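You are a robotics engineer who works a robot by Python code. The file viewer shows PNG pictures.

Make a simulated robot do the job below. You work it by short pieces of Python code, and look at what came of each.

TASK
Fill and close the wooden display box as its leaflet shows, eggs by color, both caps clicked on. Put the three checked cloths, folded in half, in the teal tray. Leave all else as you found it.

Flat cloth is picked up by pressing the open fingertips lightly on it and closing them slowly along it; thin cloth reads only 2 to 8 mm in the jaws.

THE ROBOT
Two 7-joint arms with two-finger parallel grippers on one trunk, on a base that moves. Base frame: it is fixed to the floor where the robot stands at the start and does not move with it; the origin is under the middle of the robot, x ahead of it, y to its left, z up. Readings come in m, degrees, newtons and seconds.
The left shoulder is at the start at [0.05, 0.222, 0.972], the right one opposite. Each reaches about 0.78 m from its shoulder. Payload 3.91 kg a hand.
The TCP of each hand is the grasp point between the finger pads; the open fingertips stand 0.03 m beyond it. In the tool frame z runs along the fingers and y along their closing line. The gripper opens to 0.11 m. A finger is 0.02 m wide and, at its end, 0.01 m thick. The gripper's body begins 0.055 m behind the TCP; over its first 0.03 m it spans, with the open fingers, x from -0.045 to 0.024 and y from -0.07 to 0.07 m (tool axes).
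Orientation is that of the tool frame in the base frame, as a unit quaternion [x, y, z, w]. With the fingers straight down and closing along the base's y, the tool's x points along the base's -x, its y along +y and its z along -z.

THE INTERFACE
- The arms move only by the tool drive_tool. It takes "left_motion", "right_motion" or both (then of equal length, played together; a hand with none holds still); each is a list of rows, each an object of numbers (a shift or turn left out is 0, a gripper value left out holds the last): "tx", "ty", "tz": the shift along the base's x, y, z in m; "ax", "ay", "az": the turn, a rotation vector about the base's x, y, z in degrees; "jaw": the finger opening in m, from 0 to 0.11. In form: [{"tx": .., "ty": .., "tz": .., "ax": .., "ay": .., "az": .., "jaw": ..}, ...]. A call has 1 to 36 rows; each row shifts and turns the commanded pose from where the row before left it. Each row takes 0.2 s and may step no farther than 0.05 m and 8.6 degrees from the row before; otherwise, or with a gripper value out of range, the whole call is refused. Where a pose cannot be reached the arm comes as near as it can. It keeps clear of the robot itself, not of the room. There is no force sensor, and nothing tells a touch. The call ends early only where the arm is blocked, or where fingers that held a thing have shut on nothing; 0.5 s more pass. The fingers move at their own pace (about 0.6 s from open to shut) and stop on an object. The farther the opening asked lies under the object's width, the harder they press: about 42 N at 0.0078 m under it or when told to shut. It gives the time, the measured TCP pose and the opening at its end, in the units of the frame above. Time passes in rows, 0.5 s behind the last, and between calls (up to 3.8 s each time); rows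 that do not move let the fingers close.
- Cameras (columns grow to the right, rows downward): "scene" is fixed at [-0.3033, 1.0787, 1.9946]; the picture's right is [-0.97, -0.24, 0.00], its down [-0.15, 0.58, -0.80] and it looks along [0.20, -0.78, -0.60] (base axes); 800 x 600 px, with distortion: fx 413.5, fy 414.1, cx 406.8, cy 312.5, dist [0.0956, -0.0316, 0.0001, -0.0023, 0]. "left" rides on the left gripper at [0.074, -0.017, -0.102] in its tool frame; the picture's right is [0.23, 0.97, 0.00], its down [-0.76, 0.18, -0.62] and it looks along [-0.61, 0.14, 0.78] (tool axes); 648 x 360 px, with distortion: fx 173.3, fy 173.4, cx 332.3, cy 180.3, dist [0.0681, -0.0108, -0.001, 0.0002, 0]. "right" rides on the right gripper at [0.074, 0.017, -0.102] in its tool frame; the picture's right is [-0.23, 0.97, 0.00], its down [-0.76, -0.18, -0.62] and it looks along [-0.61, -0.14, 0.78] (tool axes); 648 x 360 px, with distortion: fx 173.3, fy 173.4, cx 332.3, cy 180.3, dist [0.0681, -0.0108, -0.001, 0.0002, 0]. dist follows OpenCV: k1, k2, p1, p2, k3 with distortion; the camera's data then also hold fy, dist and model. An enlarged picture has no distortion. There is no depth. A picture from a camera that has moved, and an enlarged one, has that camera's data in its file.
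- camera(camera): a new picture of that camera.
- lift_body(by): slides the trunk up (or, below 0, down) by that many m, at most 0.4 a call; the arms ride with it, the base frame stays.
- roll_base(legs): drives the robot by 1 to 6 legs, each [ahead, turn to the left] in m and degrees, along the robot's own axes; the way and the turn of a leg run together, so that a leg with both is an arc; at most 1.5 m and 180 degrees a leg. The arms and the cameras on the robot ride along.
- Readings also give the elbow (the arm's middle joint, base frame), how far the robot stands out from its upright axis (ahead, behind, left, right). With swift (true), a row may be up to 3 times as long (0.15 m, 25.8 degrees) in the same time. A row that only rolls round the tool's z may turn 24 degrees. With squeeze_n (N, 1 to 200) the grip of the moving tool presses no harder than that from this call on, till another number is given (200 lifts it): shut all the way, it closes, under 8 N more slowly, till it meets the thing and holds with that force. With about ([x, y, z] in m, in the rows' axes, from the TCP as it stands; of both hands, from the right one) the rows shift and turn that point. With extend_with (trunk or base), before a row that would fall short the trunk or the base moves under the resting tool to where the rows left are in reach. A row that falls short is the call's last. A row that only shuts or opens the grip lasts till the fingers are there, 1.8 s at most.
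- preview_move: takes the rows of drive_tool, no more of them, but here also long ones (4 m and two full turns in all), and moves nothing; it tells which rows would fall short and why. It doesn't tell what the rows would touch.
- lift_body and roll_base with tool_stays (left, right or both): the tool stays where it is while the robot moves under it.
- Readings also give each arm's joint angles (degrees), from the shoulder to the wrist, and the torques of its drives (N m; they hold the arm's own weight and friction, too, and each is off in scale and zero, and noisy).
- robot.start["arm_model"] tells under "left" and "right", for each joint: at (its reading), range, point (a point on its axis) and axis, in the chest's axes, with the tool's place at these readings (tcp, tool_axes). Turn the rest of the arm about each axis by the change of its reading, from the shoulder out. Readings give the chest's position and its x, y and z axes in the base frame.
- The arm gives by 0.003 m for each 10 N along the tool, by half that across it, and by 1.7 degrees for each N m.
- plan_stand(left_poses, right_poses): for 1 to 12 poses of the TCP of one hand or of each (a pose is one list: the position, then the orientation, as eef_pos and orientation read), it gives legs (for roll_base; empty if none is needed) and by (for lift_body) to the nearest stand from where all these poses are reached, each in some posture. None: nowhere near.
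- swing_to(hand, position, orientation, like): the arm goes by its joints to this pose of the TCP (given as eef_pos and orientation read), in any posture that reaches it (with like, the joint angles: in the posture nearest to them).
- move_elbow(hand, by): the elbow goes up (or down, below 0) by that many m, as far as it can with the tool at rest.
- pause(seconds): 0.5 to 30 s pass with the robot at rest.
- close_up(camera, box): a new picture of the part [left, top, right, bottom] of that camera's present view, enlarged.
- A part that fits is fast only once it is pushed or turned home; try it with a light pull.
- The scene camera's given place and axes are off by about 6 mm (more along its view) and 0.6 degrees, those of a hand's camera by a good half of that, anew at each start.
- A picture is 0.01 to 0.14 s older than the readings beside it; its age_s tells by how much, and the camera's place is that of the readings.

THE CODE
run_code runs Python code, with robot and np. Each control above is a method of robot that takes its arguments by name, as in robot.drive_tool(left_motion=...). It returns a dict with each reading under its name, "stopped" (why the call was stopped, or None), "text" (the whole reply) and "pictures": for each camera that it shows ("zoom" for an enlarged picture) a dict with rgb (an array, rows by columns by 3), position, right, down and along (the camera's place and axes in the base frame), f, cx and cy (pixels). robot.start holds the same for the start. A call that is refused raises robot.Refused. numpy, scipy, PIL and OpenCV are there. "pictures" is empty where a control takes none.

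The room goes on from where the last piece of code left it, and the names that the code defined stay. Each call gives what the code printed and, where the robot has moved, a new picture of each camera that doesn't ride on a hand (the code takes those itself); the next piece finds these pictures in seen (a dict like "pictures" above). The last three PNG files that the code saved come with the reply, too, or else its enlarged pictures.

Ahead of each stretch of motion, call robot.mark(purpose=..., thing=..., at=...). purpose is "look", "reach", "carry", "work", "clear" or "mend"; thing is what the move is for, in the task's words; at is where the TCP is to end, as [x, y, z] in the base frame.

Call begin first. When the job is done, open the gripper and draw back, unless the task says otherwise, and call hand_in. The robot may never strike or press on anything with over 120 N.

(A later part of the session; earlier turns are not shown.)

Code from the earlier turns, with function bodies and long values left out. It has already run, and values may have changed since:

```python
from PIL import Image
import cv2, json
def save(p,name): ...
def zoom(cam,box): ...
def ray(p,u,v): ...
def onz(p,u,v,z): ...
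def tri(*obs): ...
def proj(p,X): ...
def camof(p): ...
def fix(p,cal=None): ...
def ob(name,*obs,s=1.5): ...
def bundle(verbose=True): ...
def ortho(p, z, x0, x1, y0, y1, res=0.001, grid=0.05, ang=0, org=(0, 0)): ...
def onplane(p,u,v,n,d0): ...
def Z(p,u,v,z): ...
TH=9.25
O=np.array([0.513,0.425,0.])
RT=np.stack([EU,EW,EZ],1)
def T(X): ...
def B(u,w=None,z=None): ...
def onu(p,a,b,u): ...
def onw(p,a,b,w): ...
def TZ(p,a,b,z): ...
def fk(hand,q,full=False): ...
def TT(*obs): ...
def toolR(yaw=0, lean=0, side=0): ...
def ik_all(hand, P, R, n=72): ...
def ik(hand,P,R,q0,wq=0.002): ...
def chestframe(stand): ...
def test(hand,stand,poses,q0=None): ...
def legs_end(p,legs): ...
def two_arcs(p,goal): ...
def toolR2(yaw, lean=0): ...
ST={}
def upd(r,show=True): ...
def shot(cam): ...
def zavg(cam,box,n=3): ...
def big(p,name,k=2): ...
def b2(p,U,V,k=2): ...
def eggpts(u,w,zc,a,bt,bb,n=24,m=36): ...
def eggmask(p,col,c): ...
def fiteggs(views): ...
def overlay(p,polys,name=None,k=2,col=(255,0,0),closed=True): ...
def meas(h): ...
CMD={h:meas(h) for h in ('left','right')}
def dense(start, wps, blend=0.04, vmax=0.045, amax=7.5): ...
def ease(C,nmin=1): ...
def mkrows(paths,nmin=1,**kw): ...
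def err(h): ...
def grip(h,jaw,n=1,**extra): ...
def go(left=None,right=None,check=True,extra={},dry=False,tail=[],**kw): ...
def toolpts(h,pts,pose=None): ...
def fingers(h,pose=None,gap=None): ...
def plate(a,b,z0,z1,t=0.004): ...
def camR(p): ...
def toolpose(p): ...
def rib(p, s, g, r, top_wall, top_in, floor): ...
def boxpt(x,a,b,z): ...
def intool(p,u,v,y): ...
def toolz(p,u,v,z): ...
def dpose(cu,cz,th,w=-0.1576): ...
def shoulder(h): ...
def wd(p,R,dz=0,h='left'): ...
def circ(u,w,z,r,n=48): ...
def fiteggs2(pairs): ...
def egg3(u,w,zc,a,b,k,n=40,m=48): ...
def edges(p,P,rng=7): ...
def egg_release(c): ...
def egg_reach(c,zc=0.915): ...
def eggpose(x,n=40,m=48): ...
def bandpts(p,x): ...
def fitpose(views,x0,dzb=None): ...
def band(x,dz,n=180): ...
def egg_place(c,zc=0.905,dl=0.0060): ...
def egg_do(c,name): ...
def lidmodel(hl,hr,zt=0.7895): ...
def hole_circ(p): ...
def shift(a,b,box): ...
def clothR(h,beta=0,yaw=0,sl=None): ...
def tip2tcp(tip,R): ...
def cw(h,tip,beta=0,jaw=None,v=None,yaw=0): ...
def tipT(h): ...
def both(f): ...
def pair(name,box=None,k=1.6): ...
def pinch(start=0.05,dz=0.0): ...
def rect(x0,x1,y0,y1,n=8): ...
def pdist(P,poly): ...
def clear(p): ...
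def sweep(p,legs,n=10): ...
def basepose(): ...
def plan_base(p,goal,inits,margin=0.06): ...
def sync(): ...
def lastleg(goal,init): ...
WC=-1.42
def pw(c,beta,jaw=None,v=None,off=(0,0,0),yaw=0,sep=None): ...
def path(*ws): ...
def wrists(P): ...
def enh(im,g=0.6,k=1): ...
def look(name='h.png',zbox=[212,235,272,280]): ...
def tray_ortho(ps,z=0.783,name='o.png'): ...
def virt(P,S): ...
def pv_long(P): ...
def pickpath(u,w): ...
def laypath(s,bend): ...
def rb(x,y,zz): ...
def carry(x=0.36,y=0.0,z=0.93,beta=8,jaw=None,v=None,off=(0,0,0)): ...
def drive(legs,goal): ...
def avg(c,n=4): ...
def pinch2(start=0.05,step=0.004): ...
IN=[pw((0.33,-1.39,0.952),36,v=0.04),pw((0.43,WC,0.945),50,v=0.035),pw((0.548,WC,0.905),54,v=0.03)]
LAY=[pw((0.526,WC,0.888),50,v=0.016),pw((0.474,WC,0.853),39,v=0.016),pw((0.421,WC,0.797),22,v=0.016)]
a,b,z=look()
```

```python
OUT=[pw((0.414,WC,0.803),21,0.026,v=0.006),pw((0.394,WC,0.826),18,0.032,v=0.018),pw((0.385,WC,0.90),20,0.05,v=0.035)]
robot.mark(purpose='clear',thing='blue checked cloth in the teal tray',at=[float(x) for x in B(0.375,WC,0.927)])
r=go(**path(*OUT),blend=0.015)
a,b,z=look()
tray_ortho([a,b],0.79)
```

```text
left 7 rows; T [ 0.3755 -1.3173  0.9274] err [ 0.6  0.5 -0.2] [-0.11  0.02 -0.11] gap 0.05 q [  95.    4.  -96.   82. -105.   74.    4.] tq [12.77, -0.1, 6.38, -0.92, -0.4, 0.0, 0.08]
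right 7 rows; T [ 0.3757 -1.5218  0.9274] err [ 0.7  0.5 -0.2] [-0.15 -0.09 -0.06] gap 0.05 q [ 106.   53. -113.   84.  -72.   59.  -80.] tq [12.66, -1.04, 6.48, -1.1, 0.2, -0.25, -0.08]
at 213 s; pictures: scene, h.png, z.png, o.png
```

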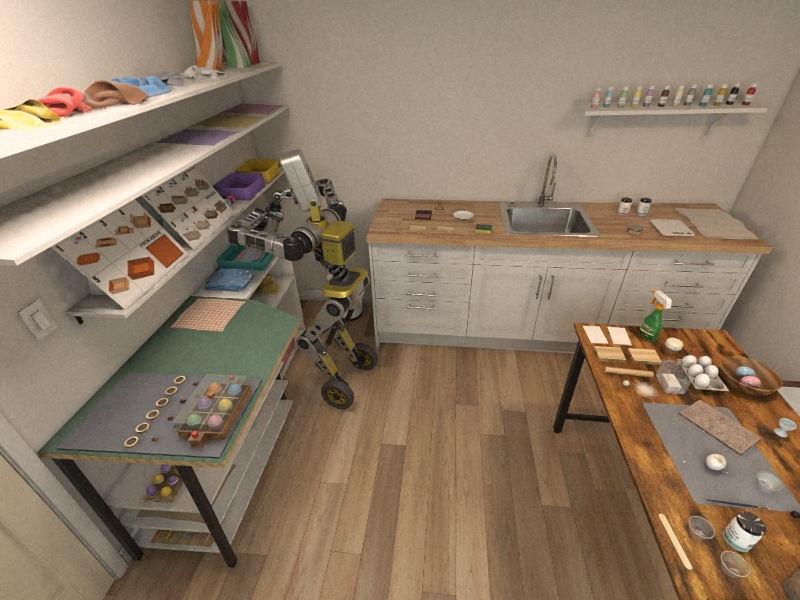

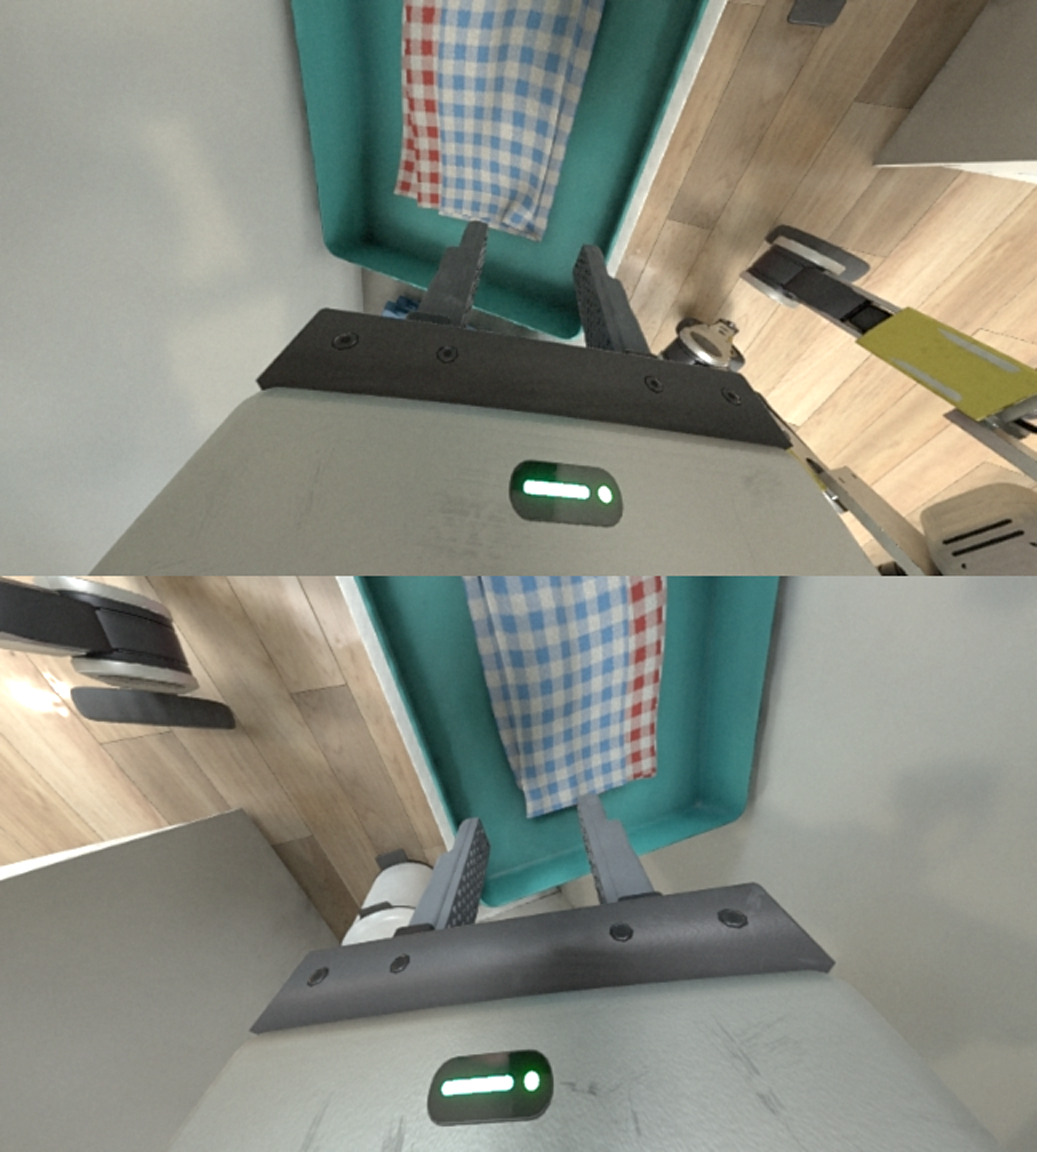

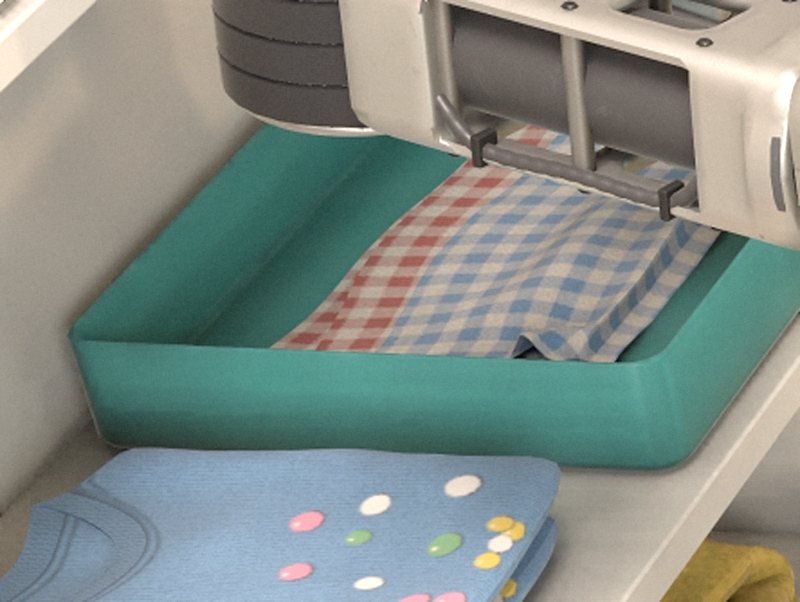

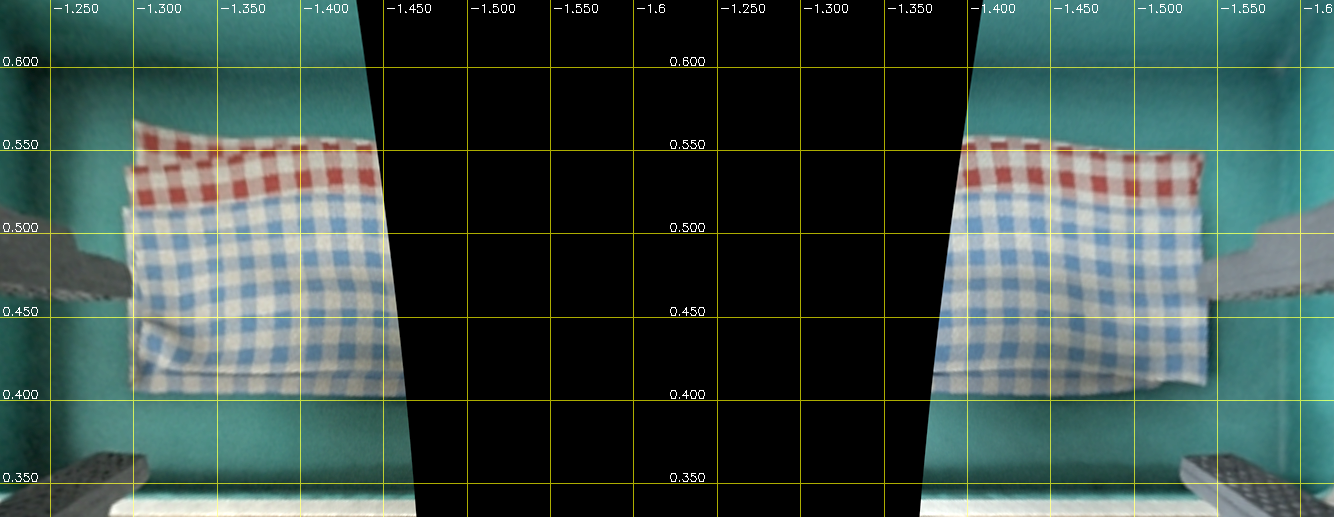

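```python
zl=zavg('left',[225,80,345,160],6);zr=zavg('right',[340,70,460,150],6)
Image.fromarray(enh(np.vstack([zl['rgb'],zr['rgb']]),0.9,1.5)).save('h.png');print(zl['rgb'].shape)
a,b=avg('left',6),avg('right',6)
im=np.hstack([ortho(a,0.783,0.48,0.60,-1.44,-1.27,res=0.00025,grid=0.01,ang=TH,org=O[:2]),ortho(b,0.783,0.48,0.60,-1.57,-1.40,res=0.00025,grid=0.01,ang=TH,org=O[:2])])
Image.fromarray(enh(im,0.9)).save('o.png')
```

```text
(359, 648, 3)
at 213 s; pictures: h.png, o.png
```

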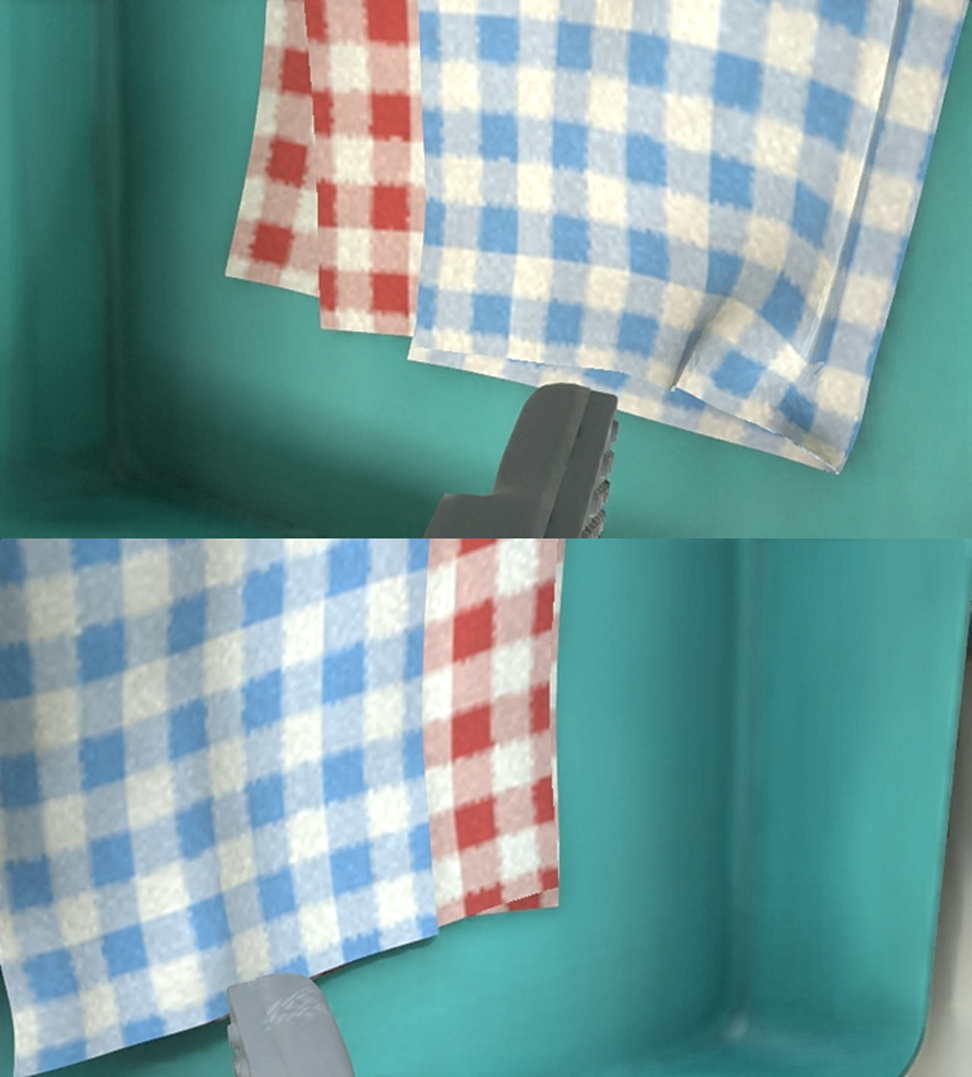

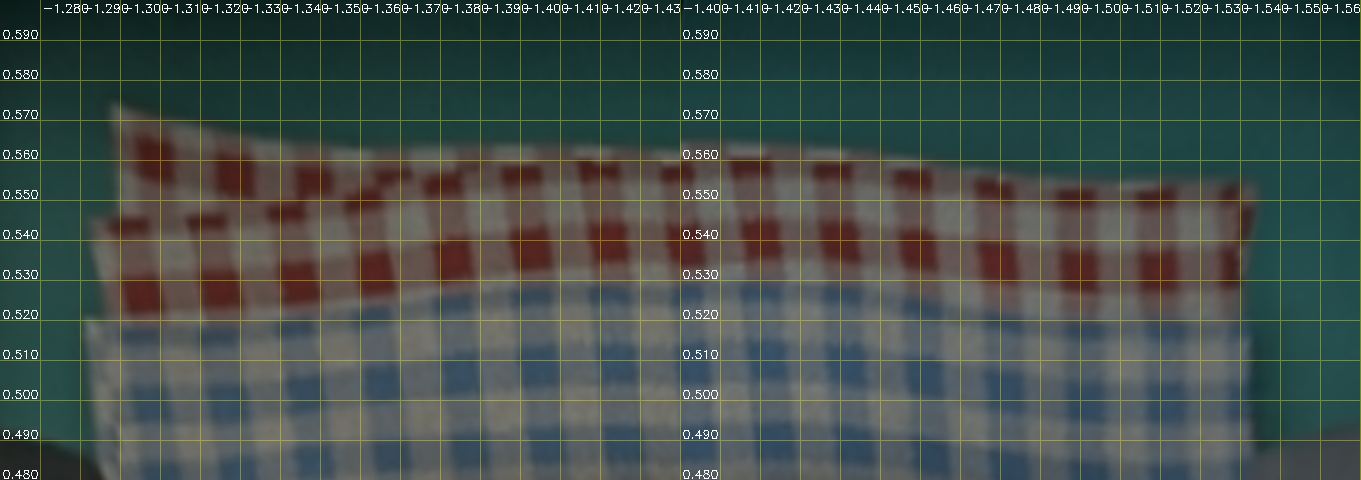

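```python
def rw(tip,beta,sl,jaw=None,v=None):
    R=clothR('right',beta,0,sl);w=(tip2tcp(tip,R),R,jaw);return w+(v,) if v else w
cl=carry(0.37,0.0,0.925,8,0.05)['left']
Lp=[cw('left',(0.33,-1.2,0.92),13,0.05,yaw=-8),cl]
Rp=[rw((0.475,-1.375,0.845),28,6,0.012,0.04),rw((0.538,-1.315,0.808),30,3,0.0,0.025)]
wrists({'right':Rp+[rw((0.565,-1.319,0.789),30,3)]})
go(left=Lp+[cl,cl],right=Rp+[rw((0.542,-1.315,0.789),30,3),rw((0.565,-1.319,0.789),30,3)],dry=True)
a0=a
robot.mark(purpose='reach',thing="red checked cloth's top corner, to even the fold",at=[float(x) for x in B(0.527,-1.316,0.815)])
r=go(left=Lp,right=Rp,blend=0.04)
print(tipT('right'),T(ST['right_elbow']))
b=avg('right',4);Image.fromarray(enh(b['rgb'],0.8,2)).save('h.png')
z=zavg('scene',[212,235,272,280],3);Image.fromarray(enh(z['rgb'],0.8)).save('z.png')
```

```text
right [([0.372, -1.398, 1.038], 0.475), ([0.428, -1.327, 0.998], 0.534), ([0.455, -1.331, 0.979], 0.564)]
PREVIEW 11 every row is in reach
left 10 rows; T [ 0.2906 -1.1125  0.9538] err [-0.6  0.  -0.3] [-0.15 -0.3  -0.16] gap 0.05 q [100.  46. -92. 126. -87.  77. -10.] tq [9.19, -1.29, 5.83, -1.19, -0.14, -0.05, 0.07]
right 10 rows; T [ 0.5233 -1.3161  0.8335] err [ 0.3  0.4 -0.4] [0.11 0.2  0.23] gap 0.0 q [  92.    8. -117.   57.  -90.   42.  -51.] tq [15.9, 1.04, 4.69, -1.53, -0.27, -0.33, 0.01]
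[ 0.5382 -1.3145  0.8075] [ 0.1849 -1.4465  1.096 ]
at 215 s; pictures: scene, h.png, z.png
```

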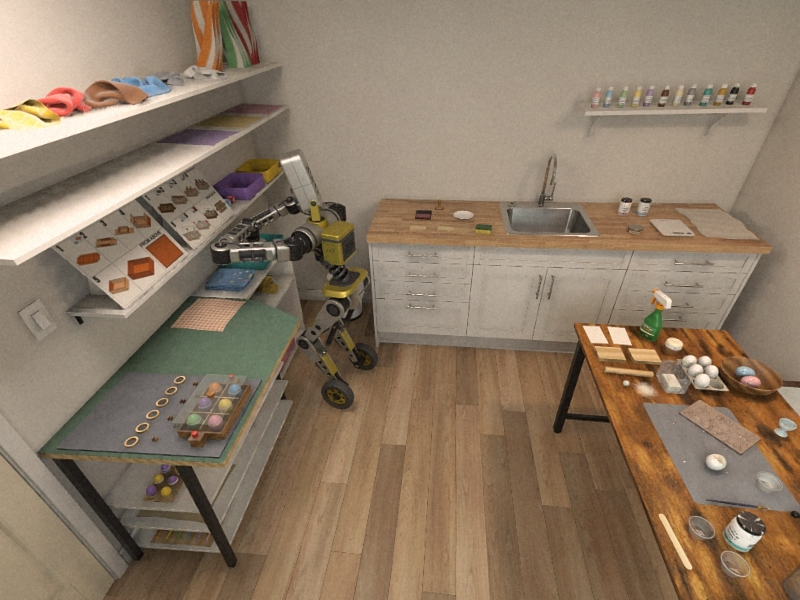

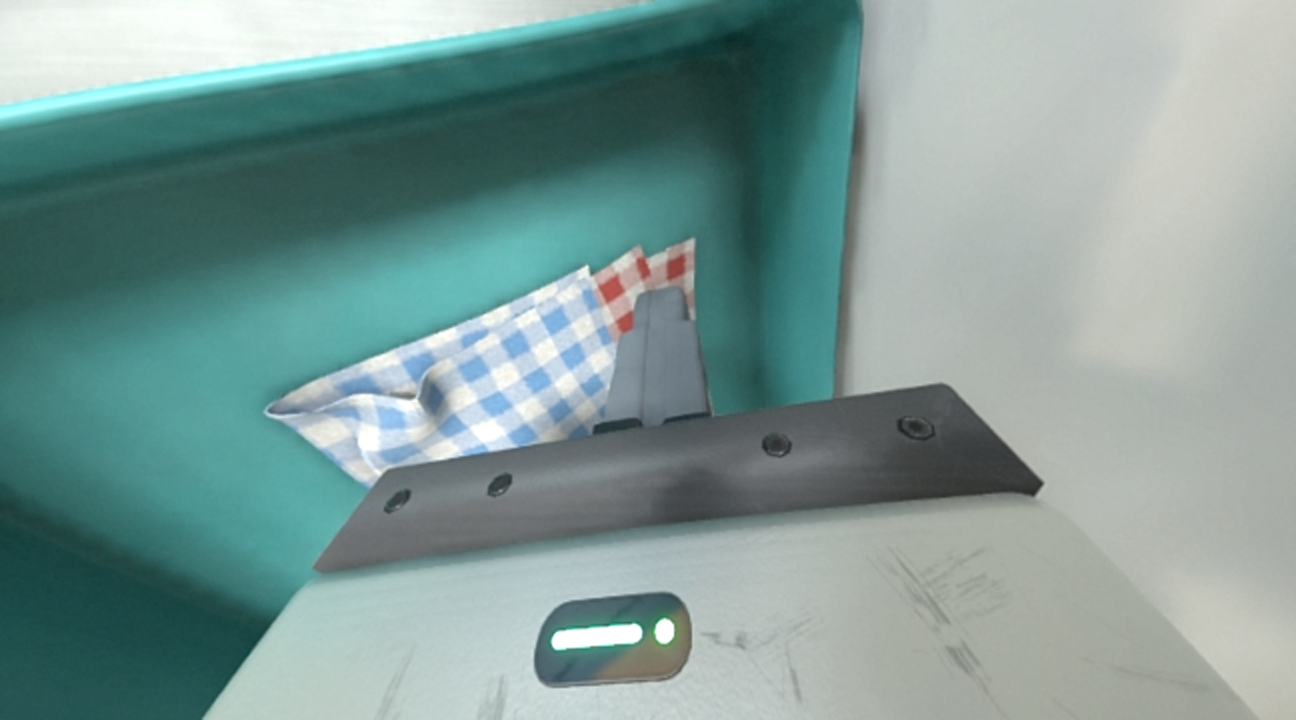

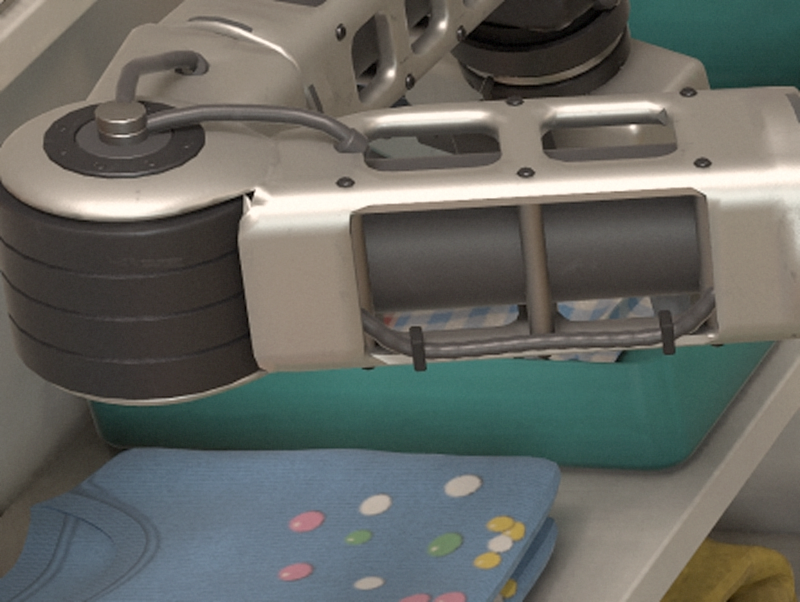

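```python
print('bottom',TT((zl,226/1.5,275/1.5),(b,694/2,237.5/2)))
print('top',TT((zl,321/1.5,328/1.5),(b,640/2,246/2)))
print('blue corner',TT((zl,408/1.5,359/1.5),(b,587/2,266/2)))
print('blue fold',TT((zl,838/1.5,473/1.5),(b,264/2,410/2)))
```

```text
bottom (array([ 0.5731, -1.2978,  0.7831]), array([0.8, 0.8]))
top (array([ 0.5452, -1.292 ,  0.7827]), array([0.8, 0.8]))
blue corner (array([ 0.5192, -1.2914,  0.7838]), array([0.5, 0.5]))
blue fold (array([ 0.4062, -1.2971,  0.7888]), array([0.1, 0.1]))
at 215 s; pictures: none, as the robot has not moved
```

```python
robot.mark(purpose='work',thing="red checked cloth's top layer, eased even with the lower one",at=[float(x) for x in B(0.549,-1.319,0.815)])
r=go(right=[rw((0.541,-1.315,0.7895),30,3,None,0.007)])
print(tipT('right'))
b=avg('right',3);Image.fromarray(enh(b['rgb'],0.8,2)).save('h.png')
```

```text
right 5 rows; T [ 0.5268 -1.3163  0.8167] err [0.7 0.3 1.3] [ 0.09 -0.11  0.22] gap 0.0 q [  89.    7. -117.   53.  -91.   41.  -52.] tq [13.35, 0.42, 3.53, -1.37, -0.12, -0.21, 0.04]
[ 0.5418 -1.3146  0.7908]
at 216 s; pictures: scene, h.png
```

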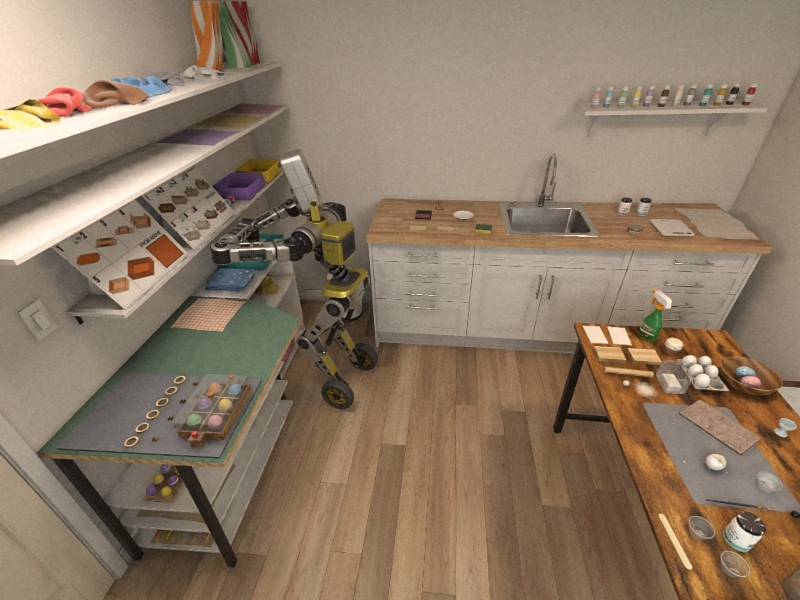

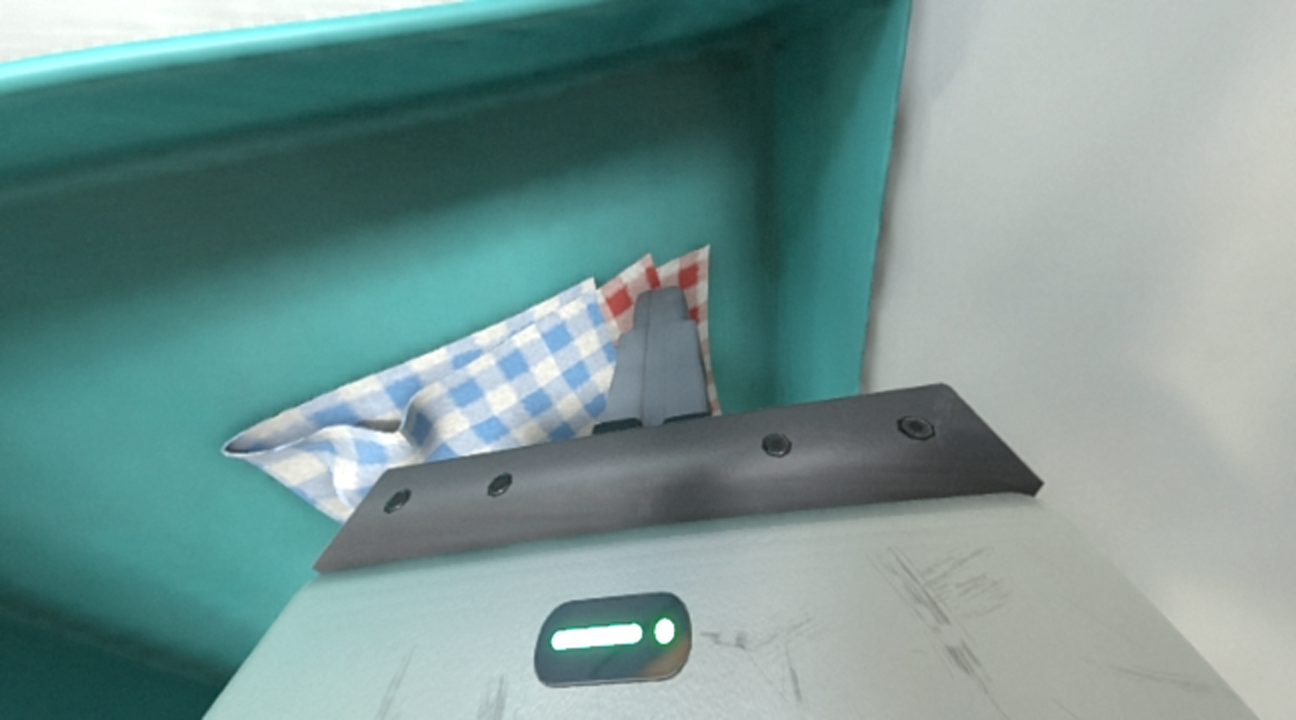

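```python
r=go(right=[rw((0.563,-1.319,0.7899),30,3,None,0.005)])
print(tipT('right'))
b=avg('right',3);Image.fromarray(enh(b['rgb'],0.8,2)).save('h.png')
```

```text
right 6 rows; T [ 0.5489 -1.3203  0.8168] err [0.9 0.3 1. ] [0.1  0.05 0.23] gap 0.0 q [  86.    2. -114.   41.  -86.   43.  -62.] tq [14.25, 0.1, 3.55, -1.33, 0.01, -0.32, 0.0]
[ 0.5639 -1.3186  0.7908]
at 218 s; pictures: scene, h.png
```

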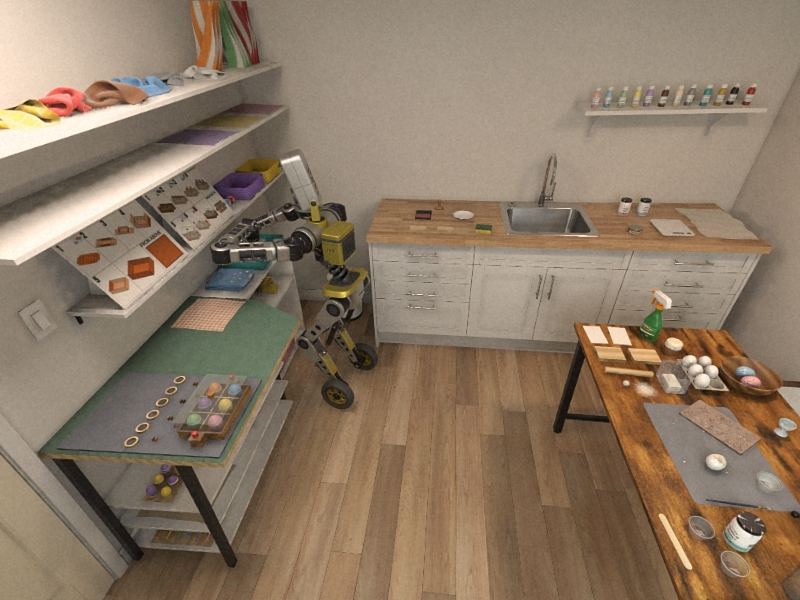

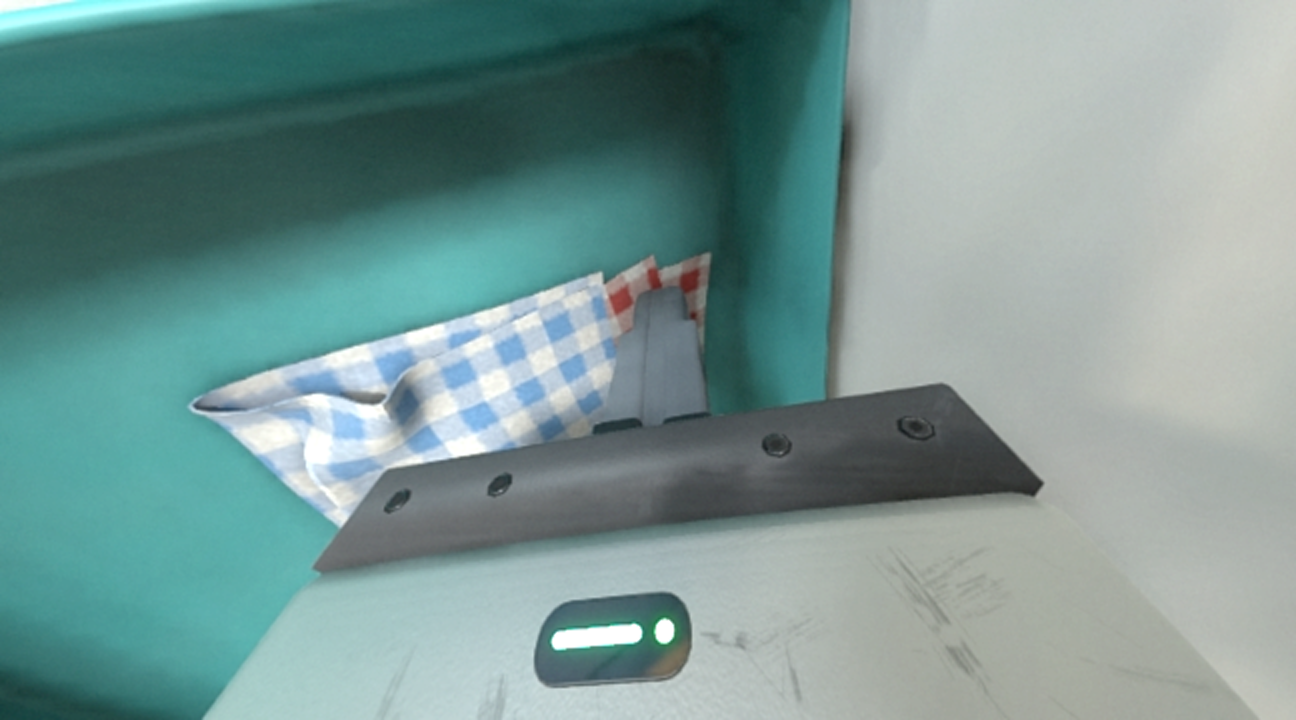

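```python
cr=carry(0.37,0.0,0.925,8,0.05)['right']
robot.mark(purpose='clear',thing='red checked cloth in the teal tray',at=[float(x) for x in B(cr[0])])
r=go(right=[rw((0.558,-1.319,0.812),30,3,None,0.015),rw((0.46,-1.32,0.865),24,6,0.02,0.04),cr],blend=0.03)
b=avg('right',4);Image.fromarray(enh(b['rgb'],0.8,2)).save('h.png')
zr=zavg('right',[370,0,610,200],5);Image.fromarray(enh(zr['rgb'],0.8,2)).save('z.png')
tray_ortho([b],0.785)
cur=basepose()
for lg in ([0.05,30],[0.06,29],[0.04,30]):
    S=legs_end(cur,[lg]);print(lg,S,np.min([clear(q) for q in sweep(cur,[lg])],0).round(3))
    P=virt(path(*pickpath(0.4473,-0.80)[:5],pw((0.31,-0.88,0.95),20)),S);print([[wd(w[0],w[1],0,h) for w in P[h]] for h in P]);pv_long(P)
```

```text
right 11 rows; T [ 0.2407 -1.3103  0.9532] err [ 0.9  0.  -0.9] [ 0.15 -0.08  0.26] gap 0.0485 q [ 121.   42. -115.  125.  -79.   61.  -13.] tq [8.99, -0.28, 5.27, -1.88, 0.01, -0.1, -0.04]
[0.05, 30] [-0.0392 -1.1193 15.4887] [ 0.09   0.037  0.158  0.05  -0.03 ]
[[0.425, 0.54, 0.559, 0.505, 0.419, 0.33], [0.446, 0.529, 0.545, 0.503, 0.443, 0.347]]
every row is in reach
[0.06, 29] [-0.0293 -1.1197 14.4887] [ 0.089  0.036  0.151  0.054 -0.039]
[[0.414, 0.528, 0.547, 0.493, 0.408, 0.318], [0.445, 0.526, 0.542, 0.5, 0.441, 0.346]]
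every row is in reach
[0.04, 30] [-0.0491 -1.1194 15.4887] [ 0.09   0.038  0.168  0.048 -0.02 ]
[[0.433, 0.549, 0.568, 0.514, 0.427, 0.339], [0.452, 0.536, 0.552, 0.509, 0.448, 0.352]]
every row is in reach
at 221 s; pictures: scene, h.png, z.png, o.png
```

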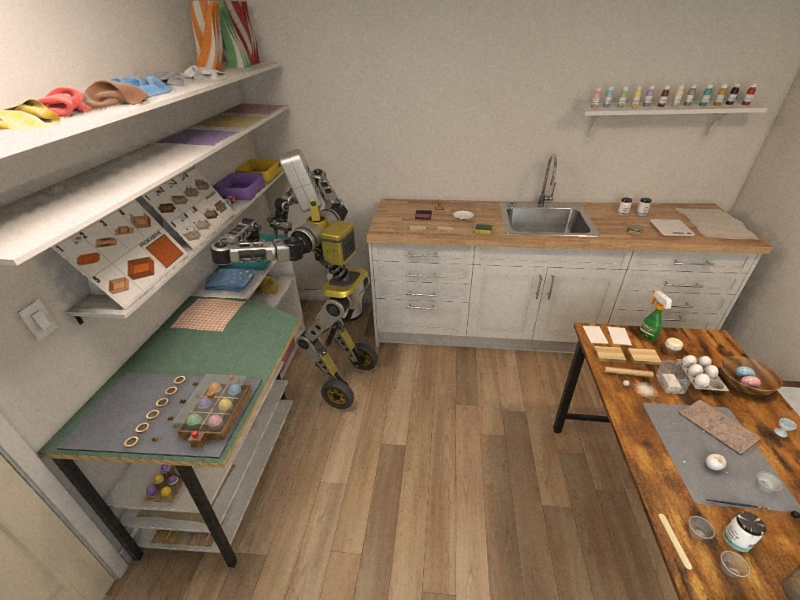

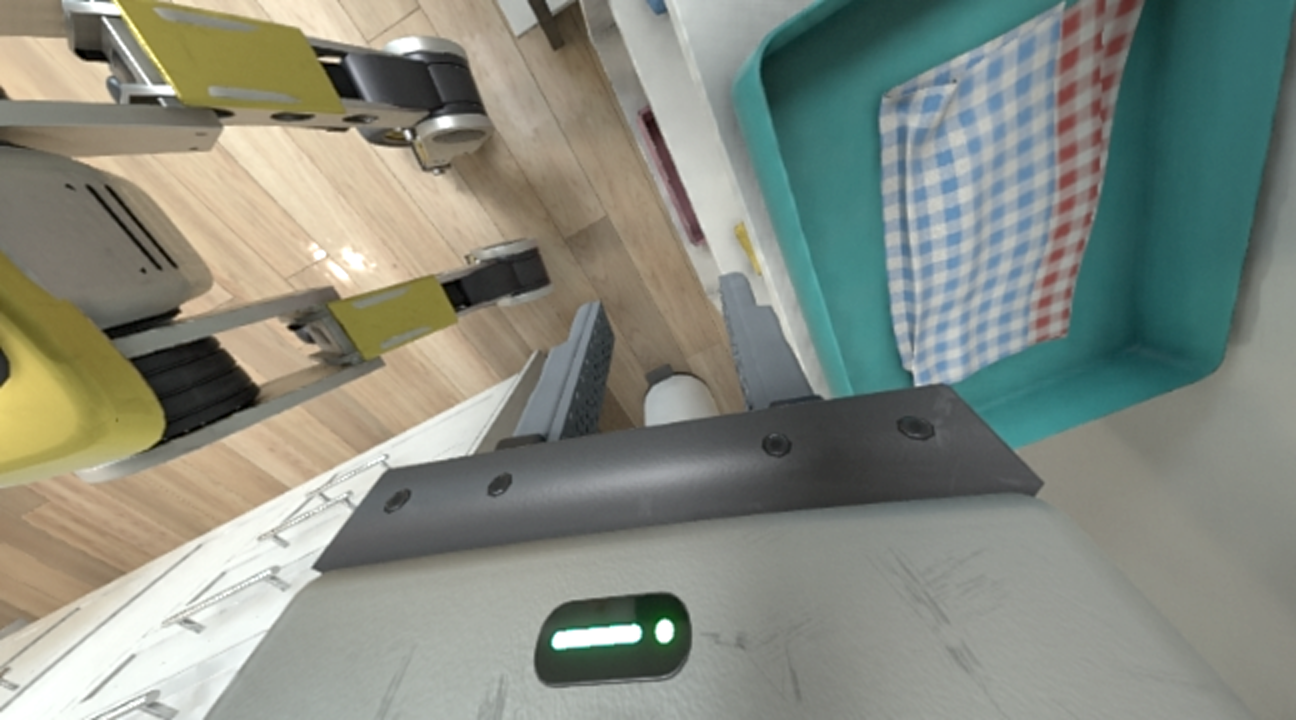

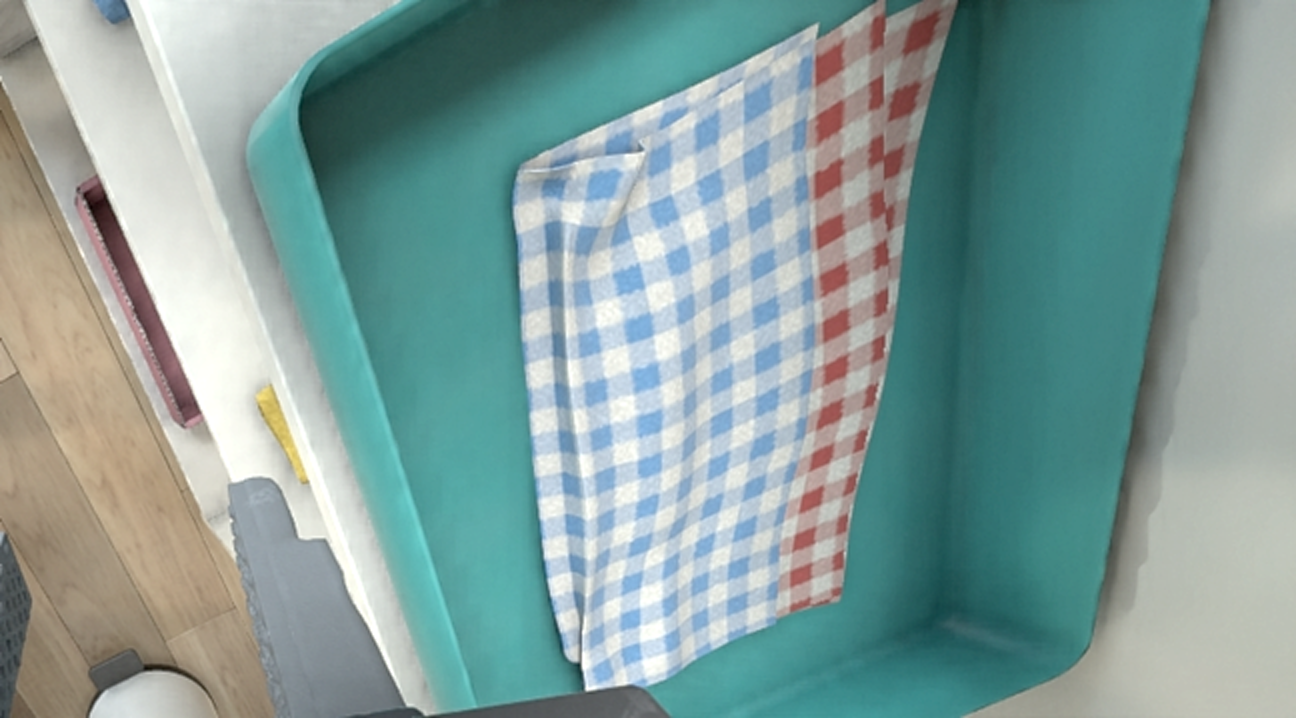

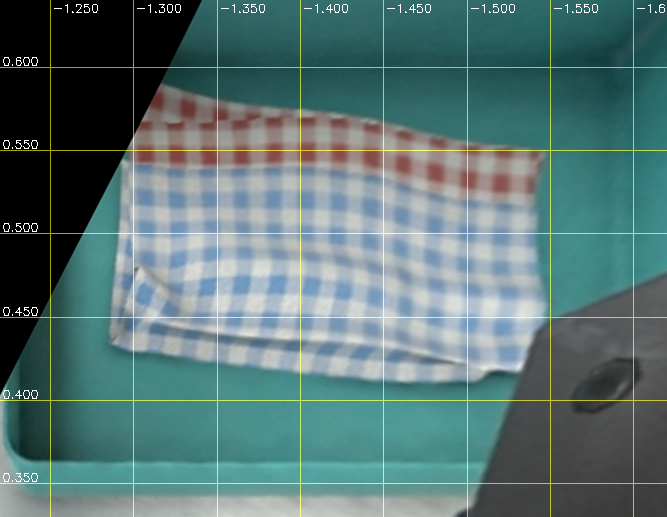

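```python
print(T(ST['right_elbow']),ST['stands out'])
robot.mark(purpose='reach',thing='orange checked cloth',at=[float(x) for x in B(0.447,-0.80,0.811)])
r=upd(robot.roll_base(legs=[[0.05,29]]));sync();print(basepose(),tipT('left'),tipT('right'))
a,b=avg('left'),avg('right');z=zavg('scene',[150,270,270,360],2)
Image.fromarray(enh(np.vstack([a['rgb'],b['rgb']]),0.8,1.6)).save('h.png')
Image.fromarray(enh(np.hstack([ortho(p,0.781,0.29,0.61,-0.96,-0.63,res=0.0005,grid=0.05,ang=TH,org=O[:2]) for p in (a,z)]),0.9)).save('o.png')
```

```text
[ 0.056  -1.5785  1.209 ] [0.42, 0.29, 0.48, 0.48]
stopped: None
left T [ 0.2902 -0.9306  0.9537] gap 0.05 q [100.  46. -92. 126. -88.  77. -10.] elbow [ 0.12 -0.65  1.13]
right T [ 0.3412 -1.1289  0.9533] gap 0.0485 q [ 121.   42. -115.  125.  -79.   61.  -13.] elbow [ 0.31 -1.45  1.21]
chest [-0.0396 -1.1201  1.0968] xyh [0.653, -0.6886, 23.5]
[-0.0396 -1.1201 14.321 ] [ 0.2958 -0.9356  0.9247] [ 0.3436 -1.1218  0.9243]
at 223 s; pictures: scene, h.png, o.png
```

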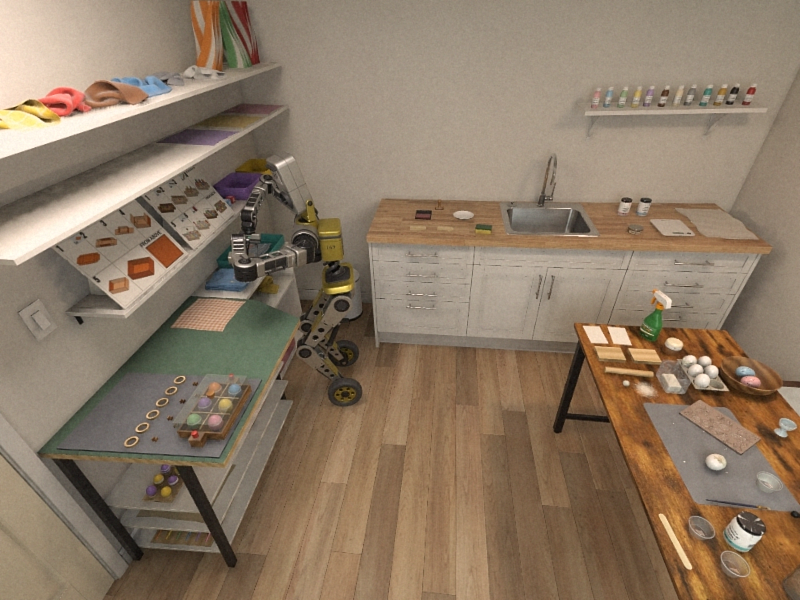

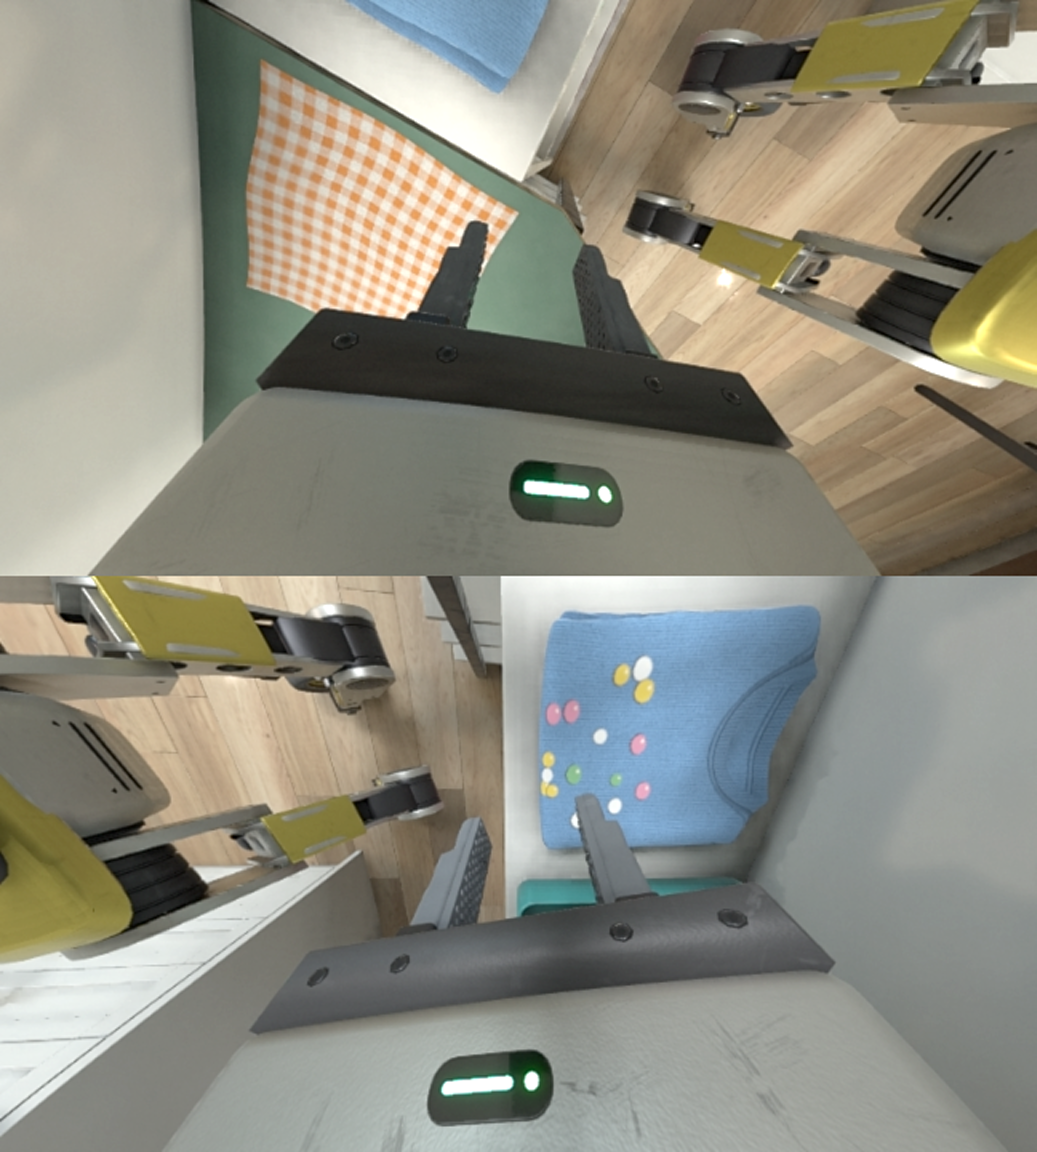

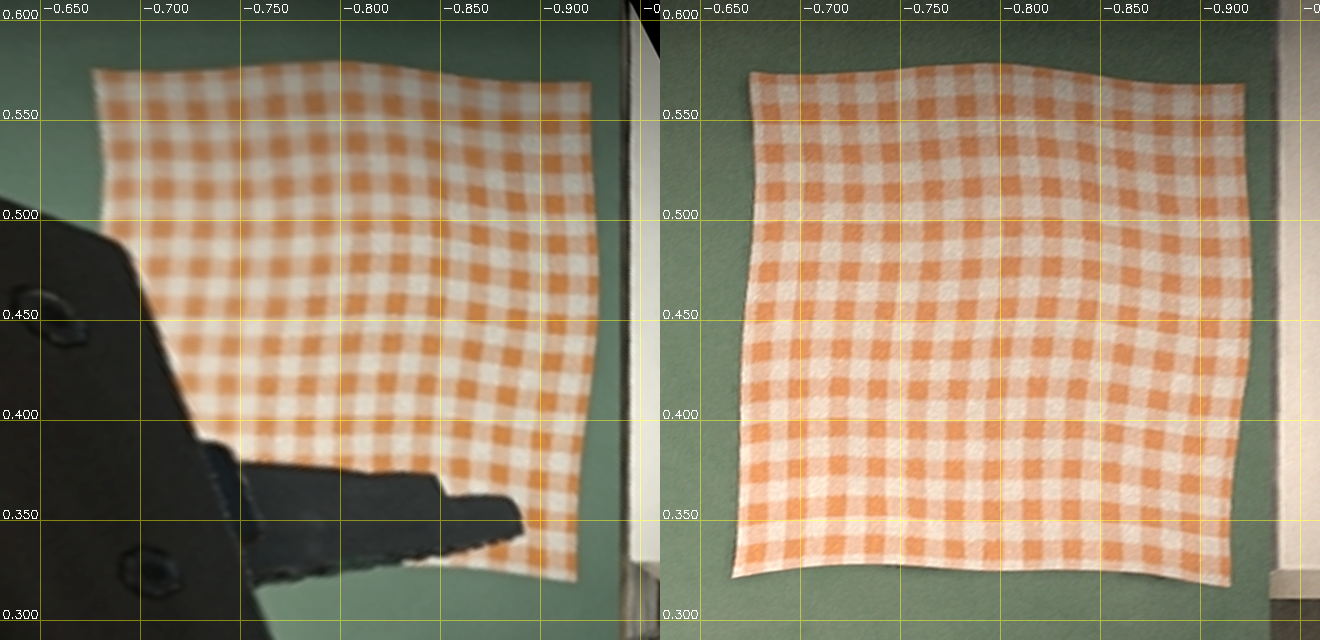

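```python
cO=(0.4473,-0.80);oO=(0.0055,0,0)
def approachO(): return path(pw((0.36,-0.85,0.862),10,0.05),pw((cO[0]-0.003,cO[1],0.808),1,off=oO,v=0.035),pw((*cO,0.79),0,off=oO,v=0.014),pw((*cO,0.7815),0,off=oO,v=0.005))
def elbow_env(S,Ws,sw=15):
    c,s=np.cos(np.radians(S[2])),np.sin(np.radians(S[2]));sh=np.array([S[0]+0.05*c+0.222*s,S[1]+0.05*s-0.222*c,1.097]);best=(0,None)
    for W0,W1 in zip(Ws[:-1],Ws[1:]):
        for f in np.linspace(0,1,21):
            W=W0+(W1-W0)*f;d=W-sh;D=np.linalg.norm(d);n=d/D;x=(D*D+0.298**2-0.288**2)/(2*D);rr=np.sqrt(max(0.298**2-x*x,0))
            o=np.cross(n,[0,0,1]);o/=np.linalg.norm(o);up=np.cross(o,n);e=np.cos(np.radians(sw))*o+np.sin(np.radians(sw))*up
            E=sh+x*n+rr*e;ax=np.cross(e,n);ext=E[0]+0.045*np.sqrt(1-ax[0]**2)+0.042*abs(ax[0])
            if ext>best[0]: best=(round(ext,3),E.round(3))
    return best,round(D,3)
P=approachO();Ws=[T(CMD['right'][0]-0.19*CMD['right'][1][:,2])]+[np.array(w[0])-0.19*(w[1][:,2]@RT) for w in P['right']]
cur=basepose()
for lg in ([0,0],[0,-5],[0,-6.5],[-0.01,-5],[0.0,-8],[0.01,-9]):
    S=legs_end(cur,[lg]);print(lg,S,elbow_env(S,Ws),clear(S).round(3));pv_long(virt(P,S))
z=zavg('scene',[180,150,300,240],3);im=z['rgb'].copy()
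for zz in (1.103,1.123):
    uv=proj(fix(z),np.array([B(0.409,w,zz) for w in np.arange(-0.8,-1.9,-0.1)]))
    for q in uv: cv2.circle(im,(int(q[0]),int(q[1])),2,(255,0,0),-1)
Image.fromarray(enh(im,0.8,1.5)).save('z.png')
```

```text
[0, 0] [-0.0396 -1.1201 14.321 ] ((np.float64(0.409), array([ 0.357, -1.317,  1.15 ])), np.float64(0.548)) [ 0.131  0.082  0.162  0.051 -0.029]
every row is in reach
[0, -5] [-0.0396 -1.1201  9.321 ] ((np.float64(0.391), array([ 0.339, -1.328,  1.151])), np.float64(0.566)) [ 0.113  0.067  0.181  0.063 -0.024]
every row is in reach
[0, -6.5] [-0.0396 -1.1201  7.821 ] ((np.float64(0.385), array([ 0.334, -1.319,  1.147])), np.float64(0.572)) [ 0.108  0.063  0.187  0.067 -0.022]
every row is in reach
[-0.01, -5] [-0.0493 -1.1222  9.321 ] ((np.float64(0.381), array([ 0.329, -1.319,  1.147])), np.float64(0.575)) [ 0.121  0.077  0.191  0.061 -0.014]
every row is in reach
[0.0, -8] [-0.0396 -1.1201  6.321 ] ((np.float64(0.38), array([ 0.328, -1.329,  1.149])), np.float64(0.577)) [ 0.103  0.059  0.193  0.072 -0.019]
every row is in reach
[0.01, -9] [-0.0297 -1.1184  5.321 ] ((np.float64(0.386), array([ 0.334, -1.329,  1.15 ])), np.float64(0.572)) [ 0.093  0.046  0.187  0.077 -0.027]
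every row is in reach
at 223 s; pictures: scene, z.png
```

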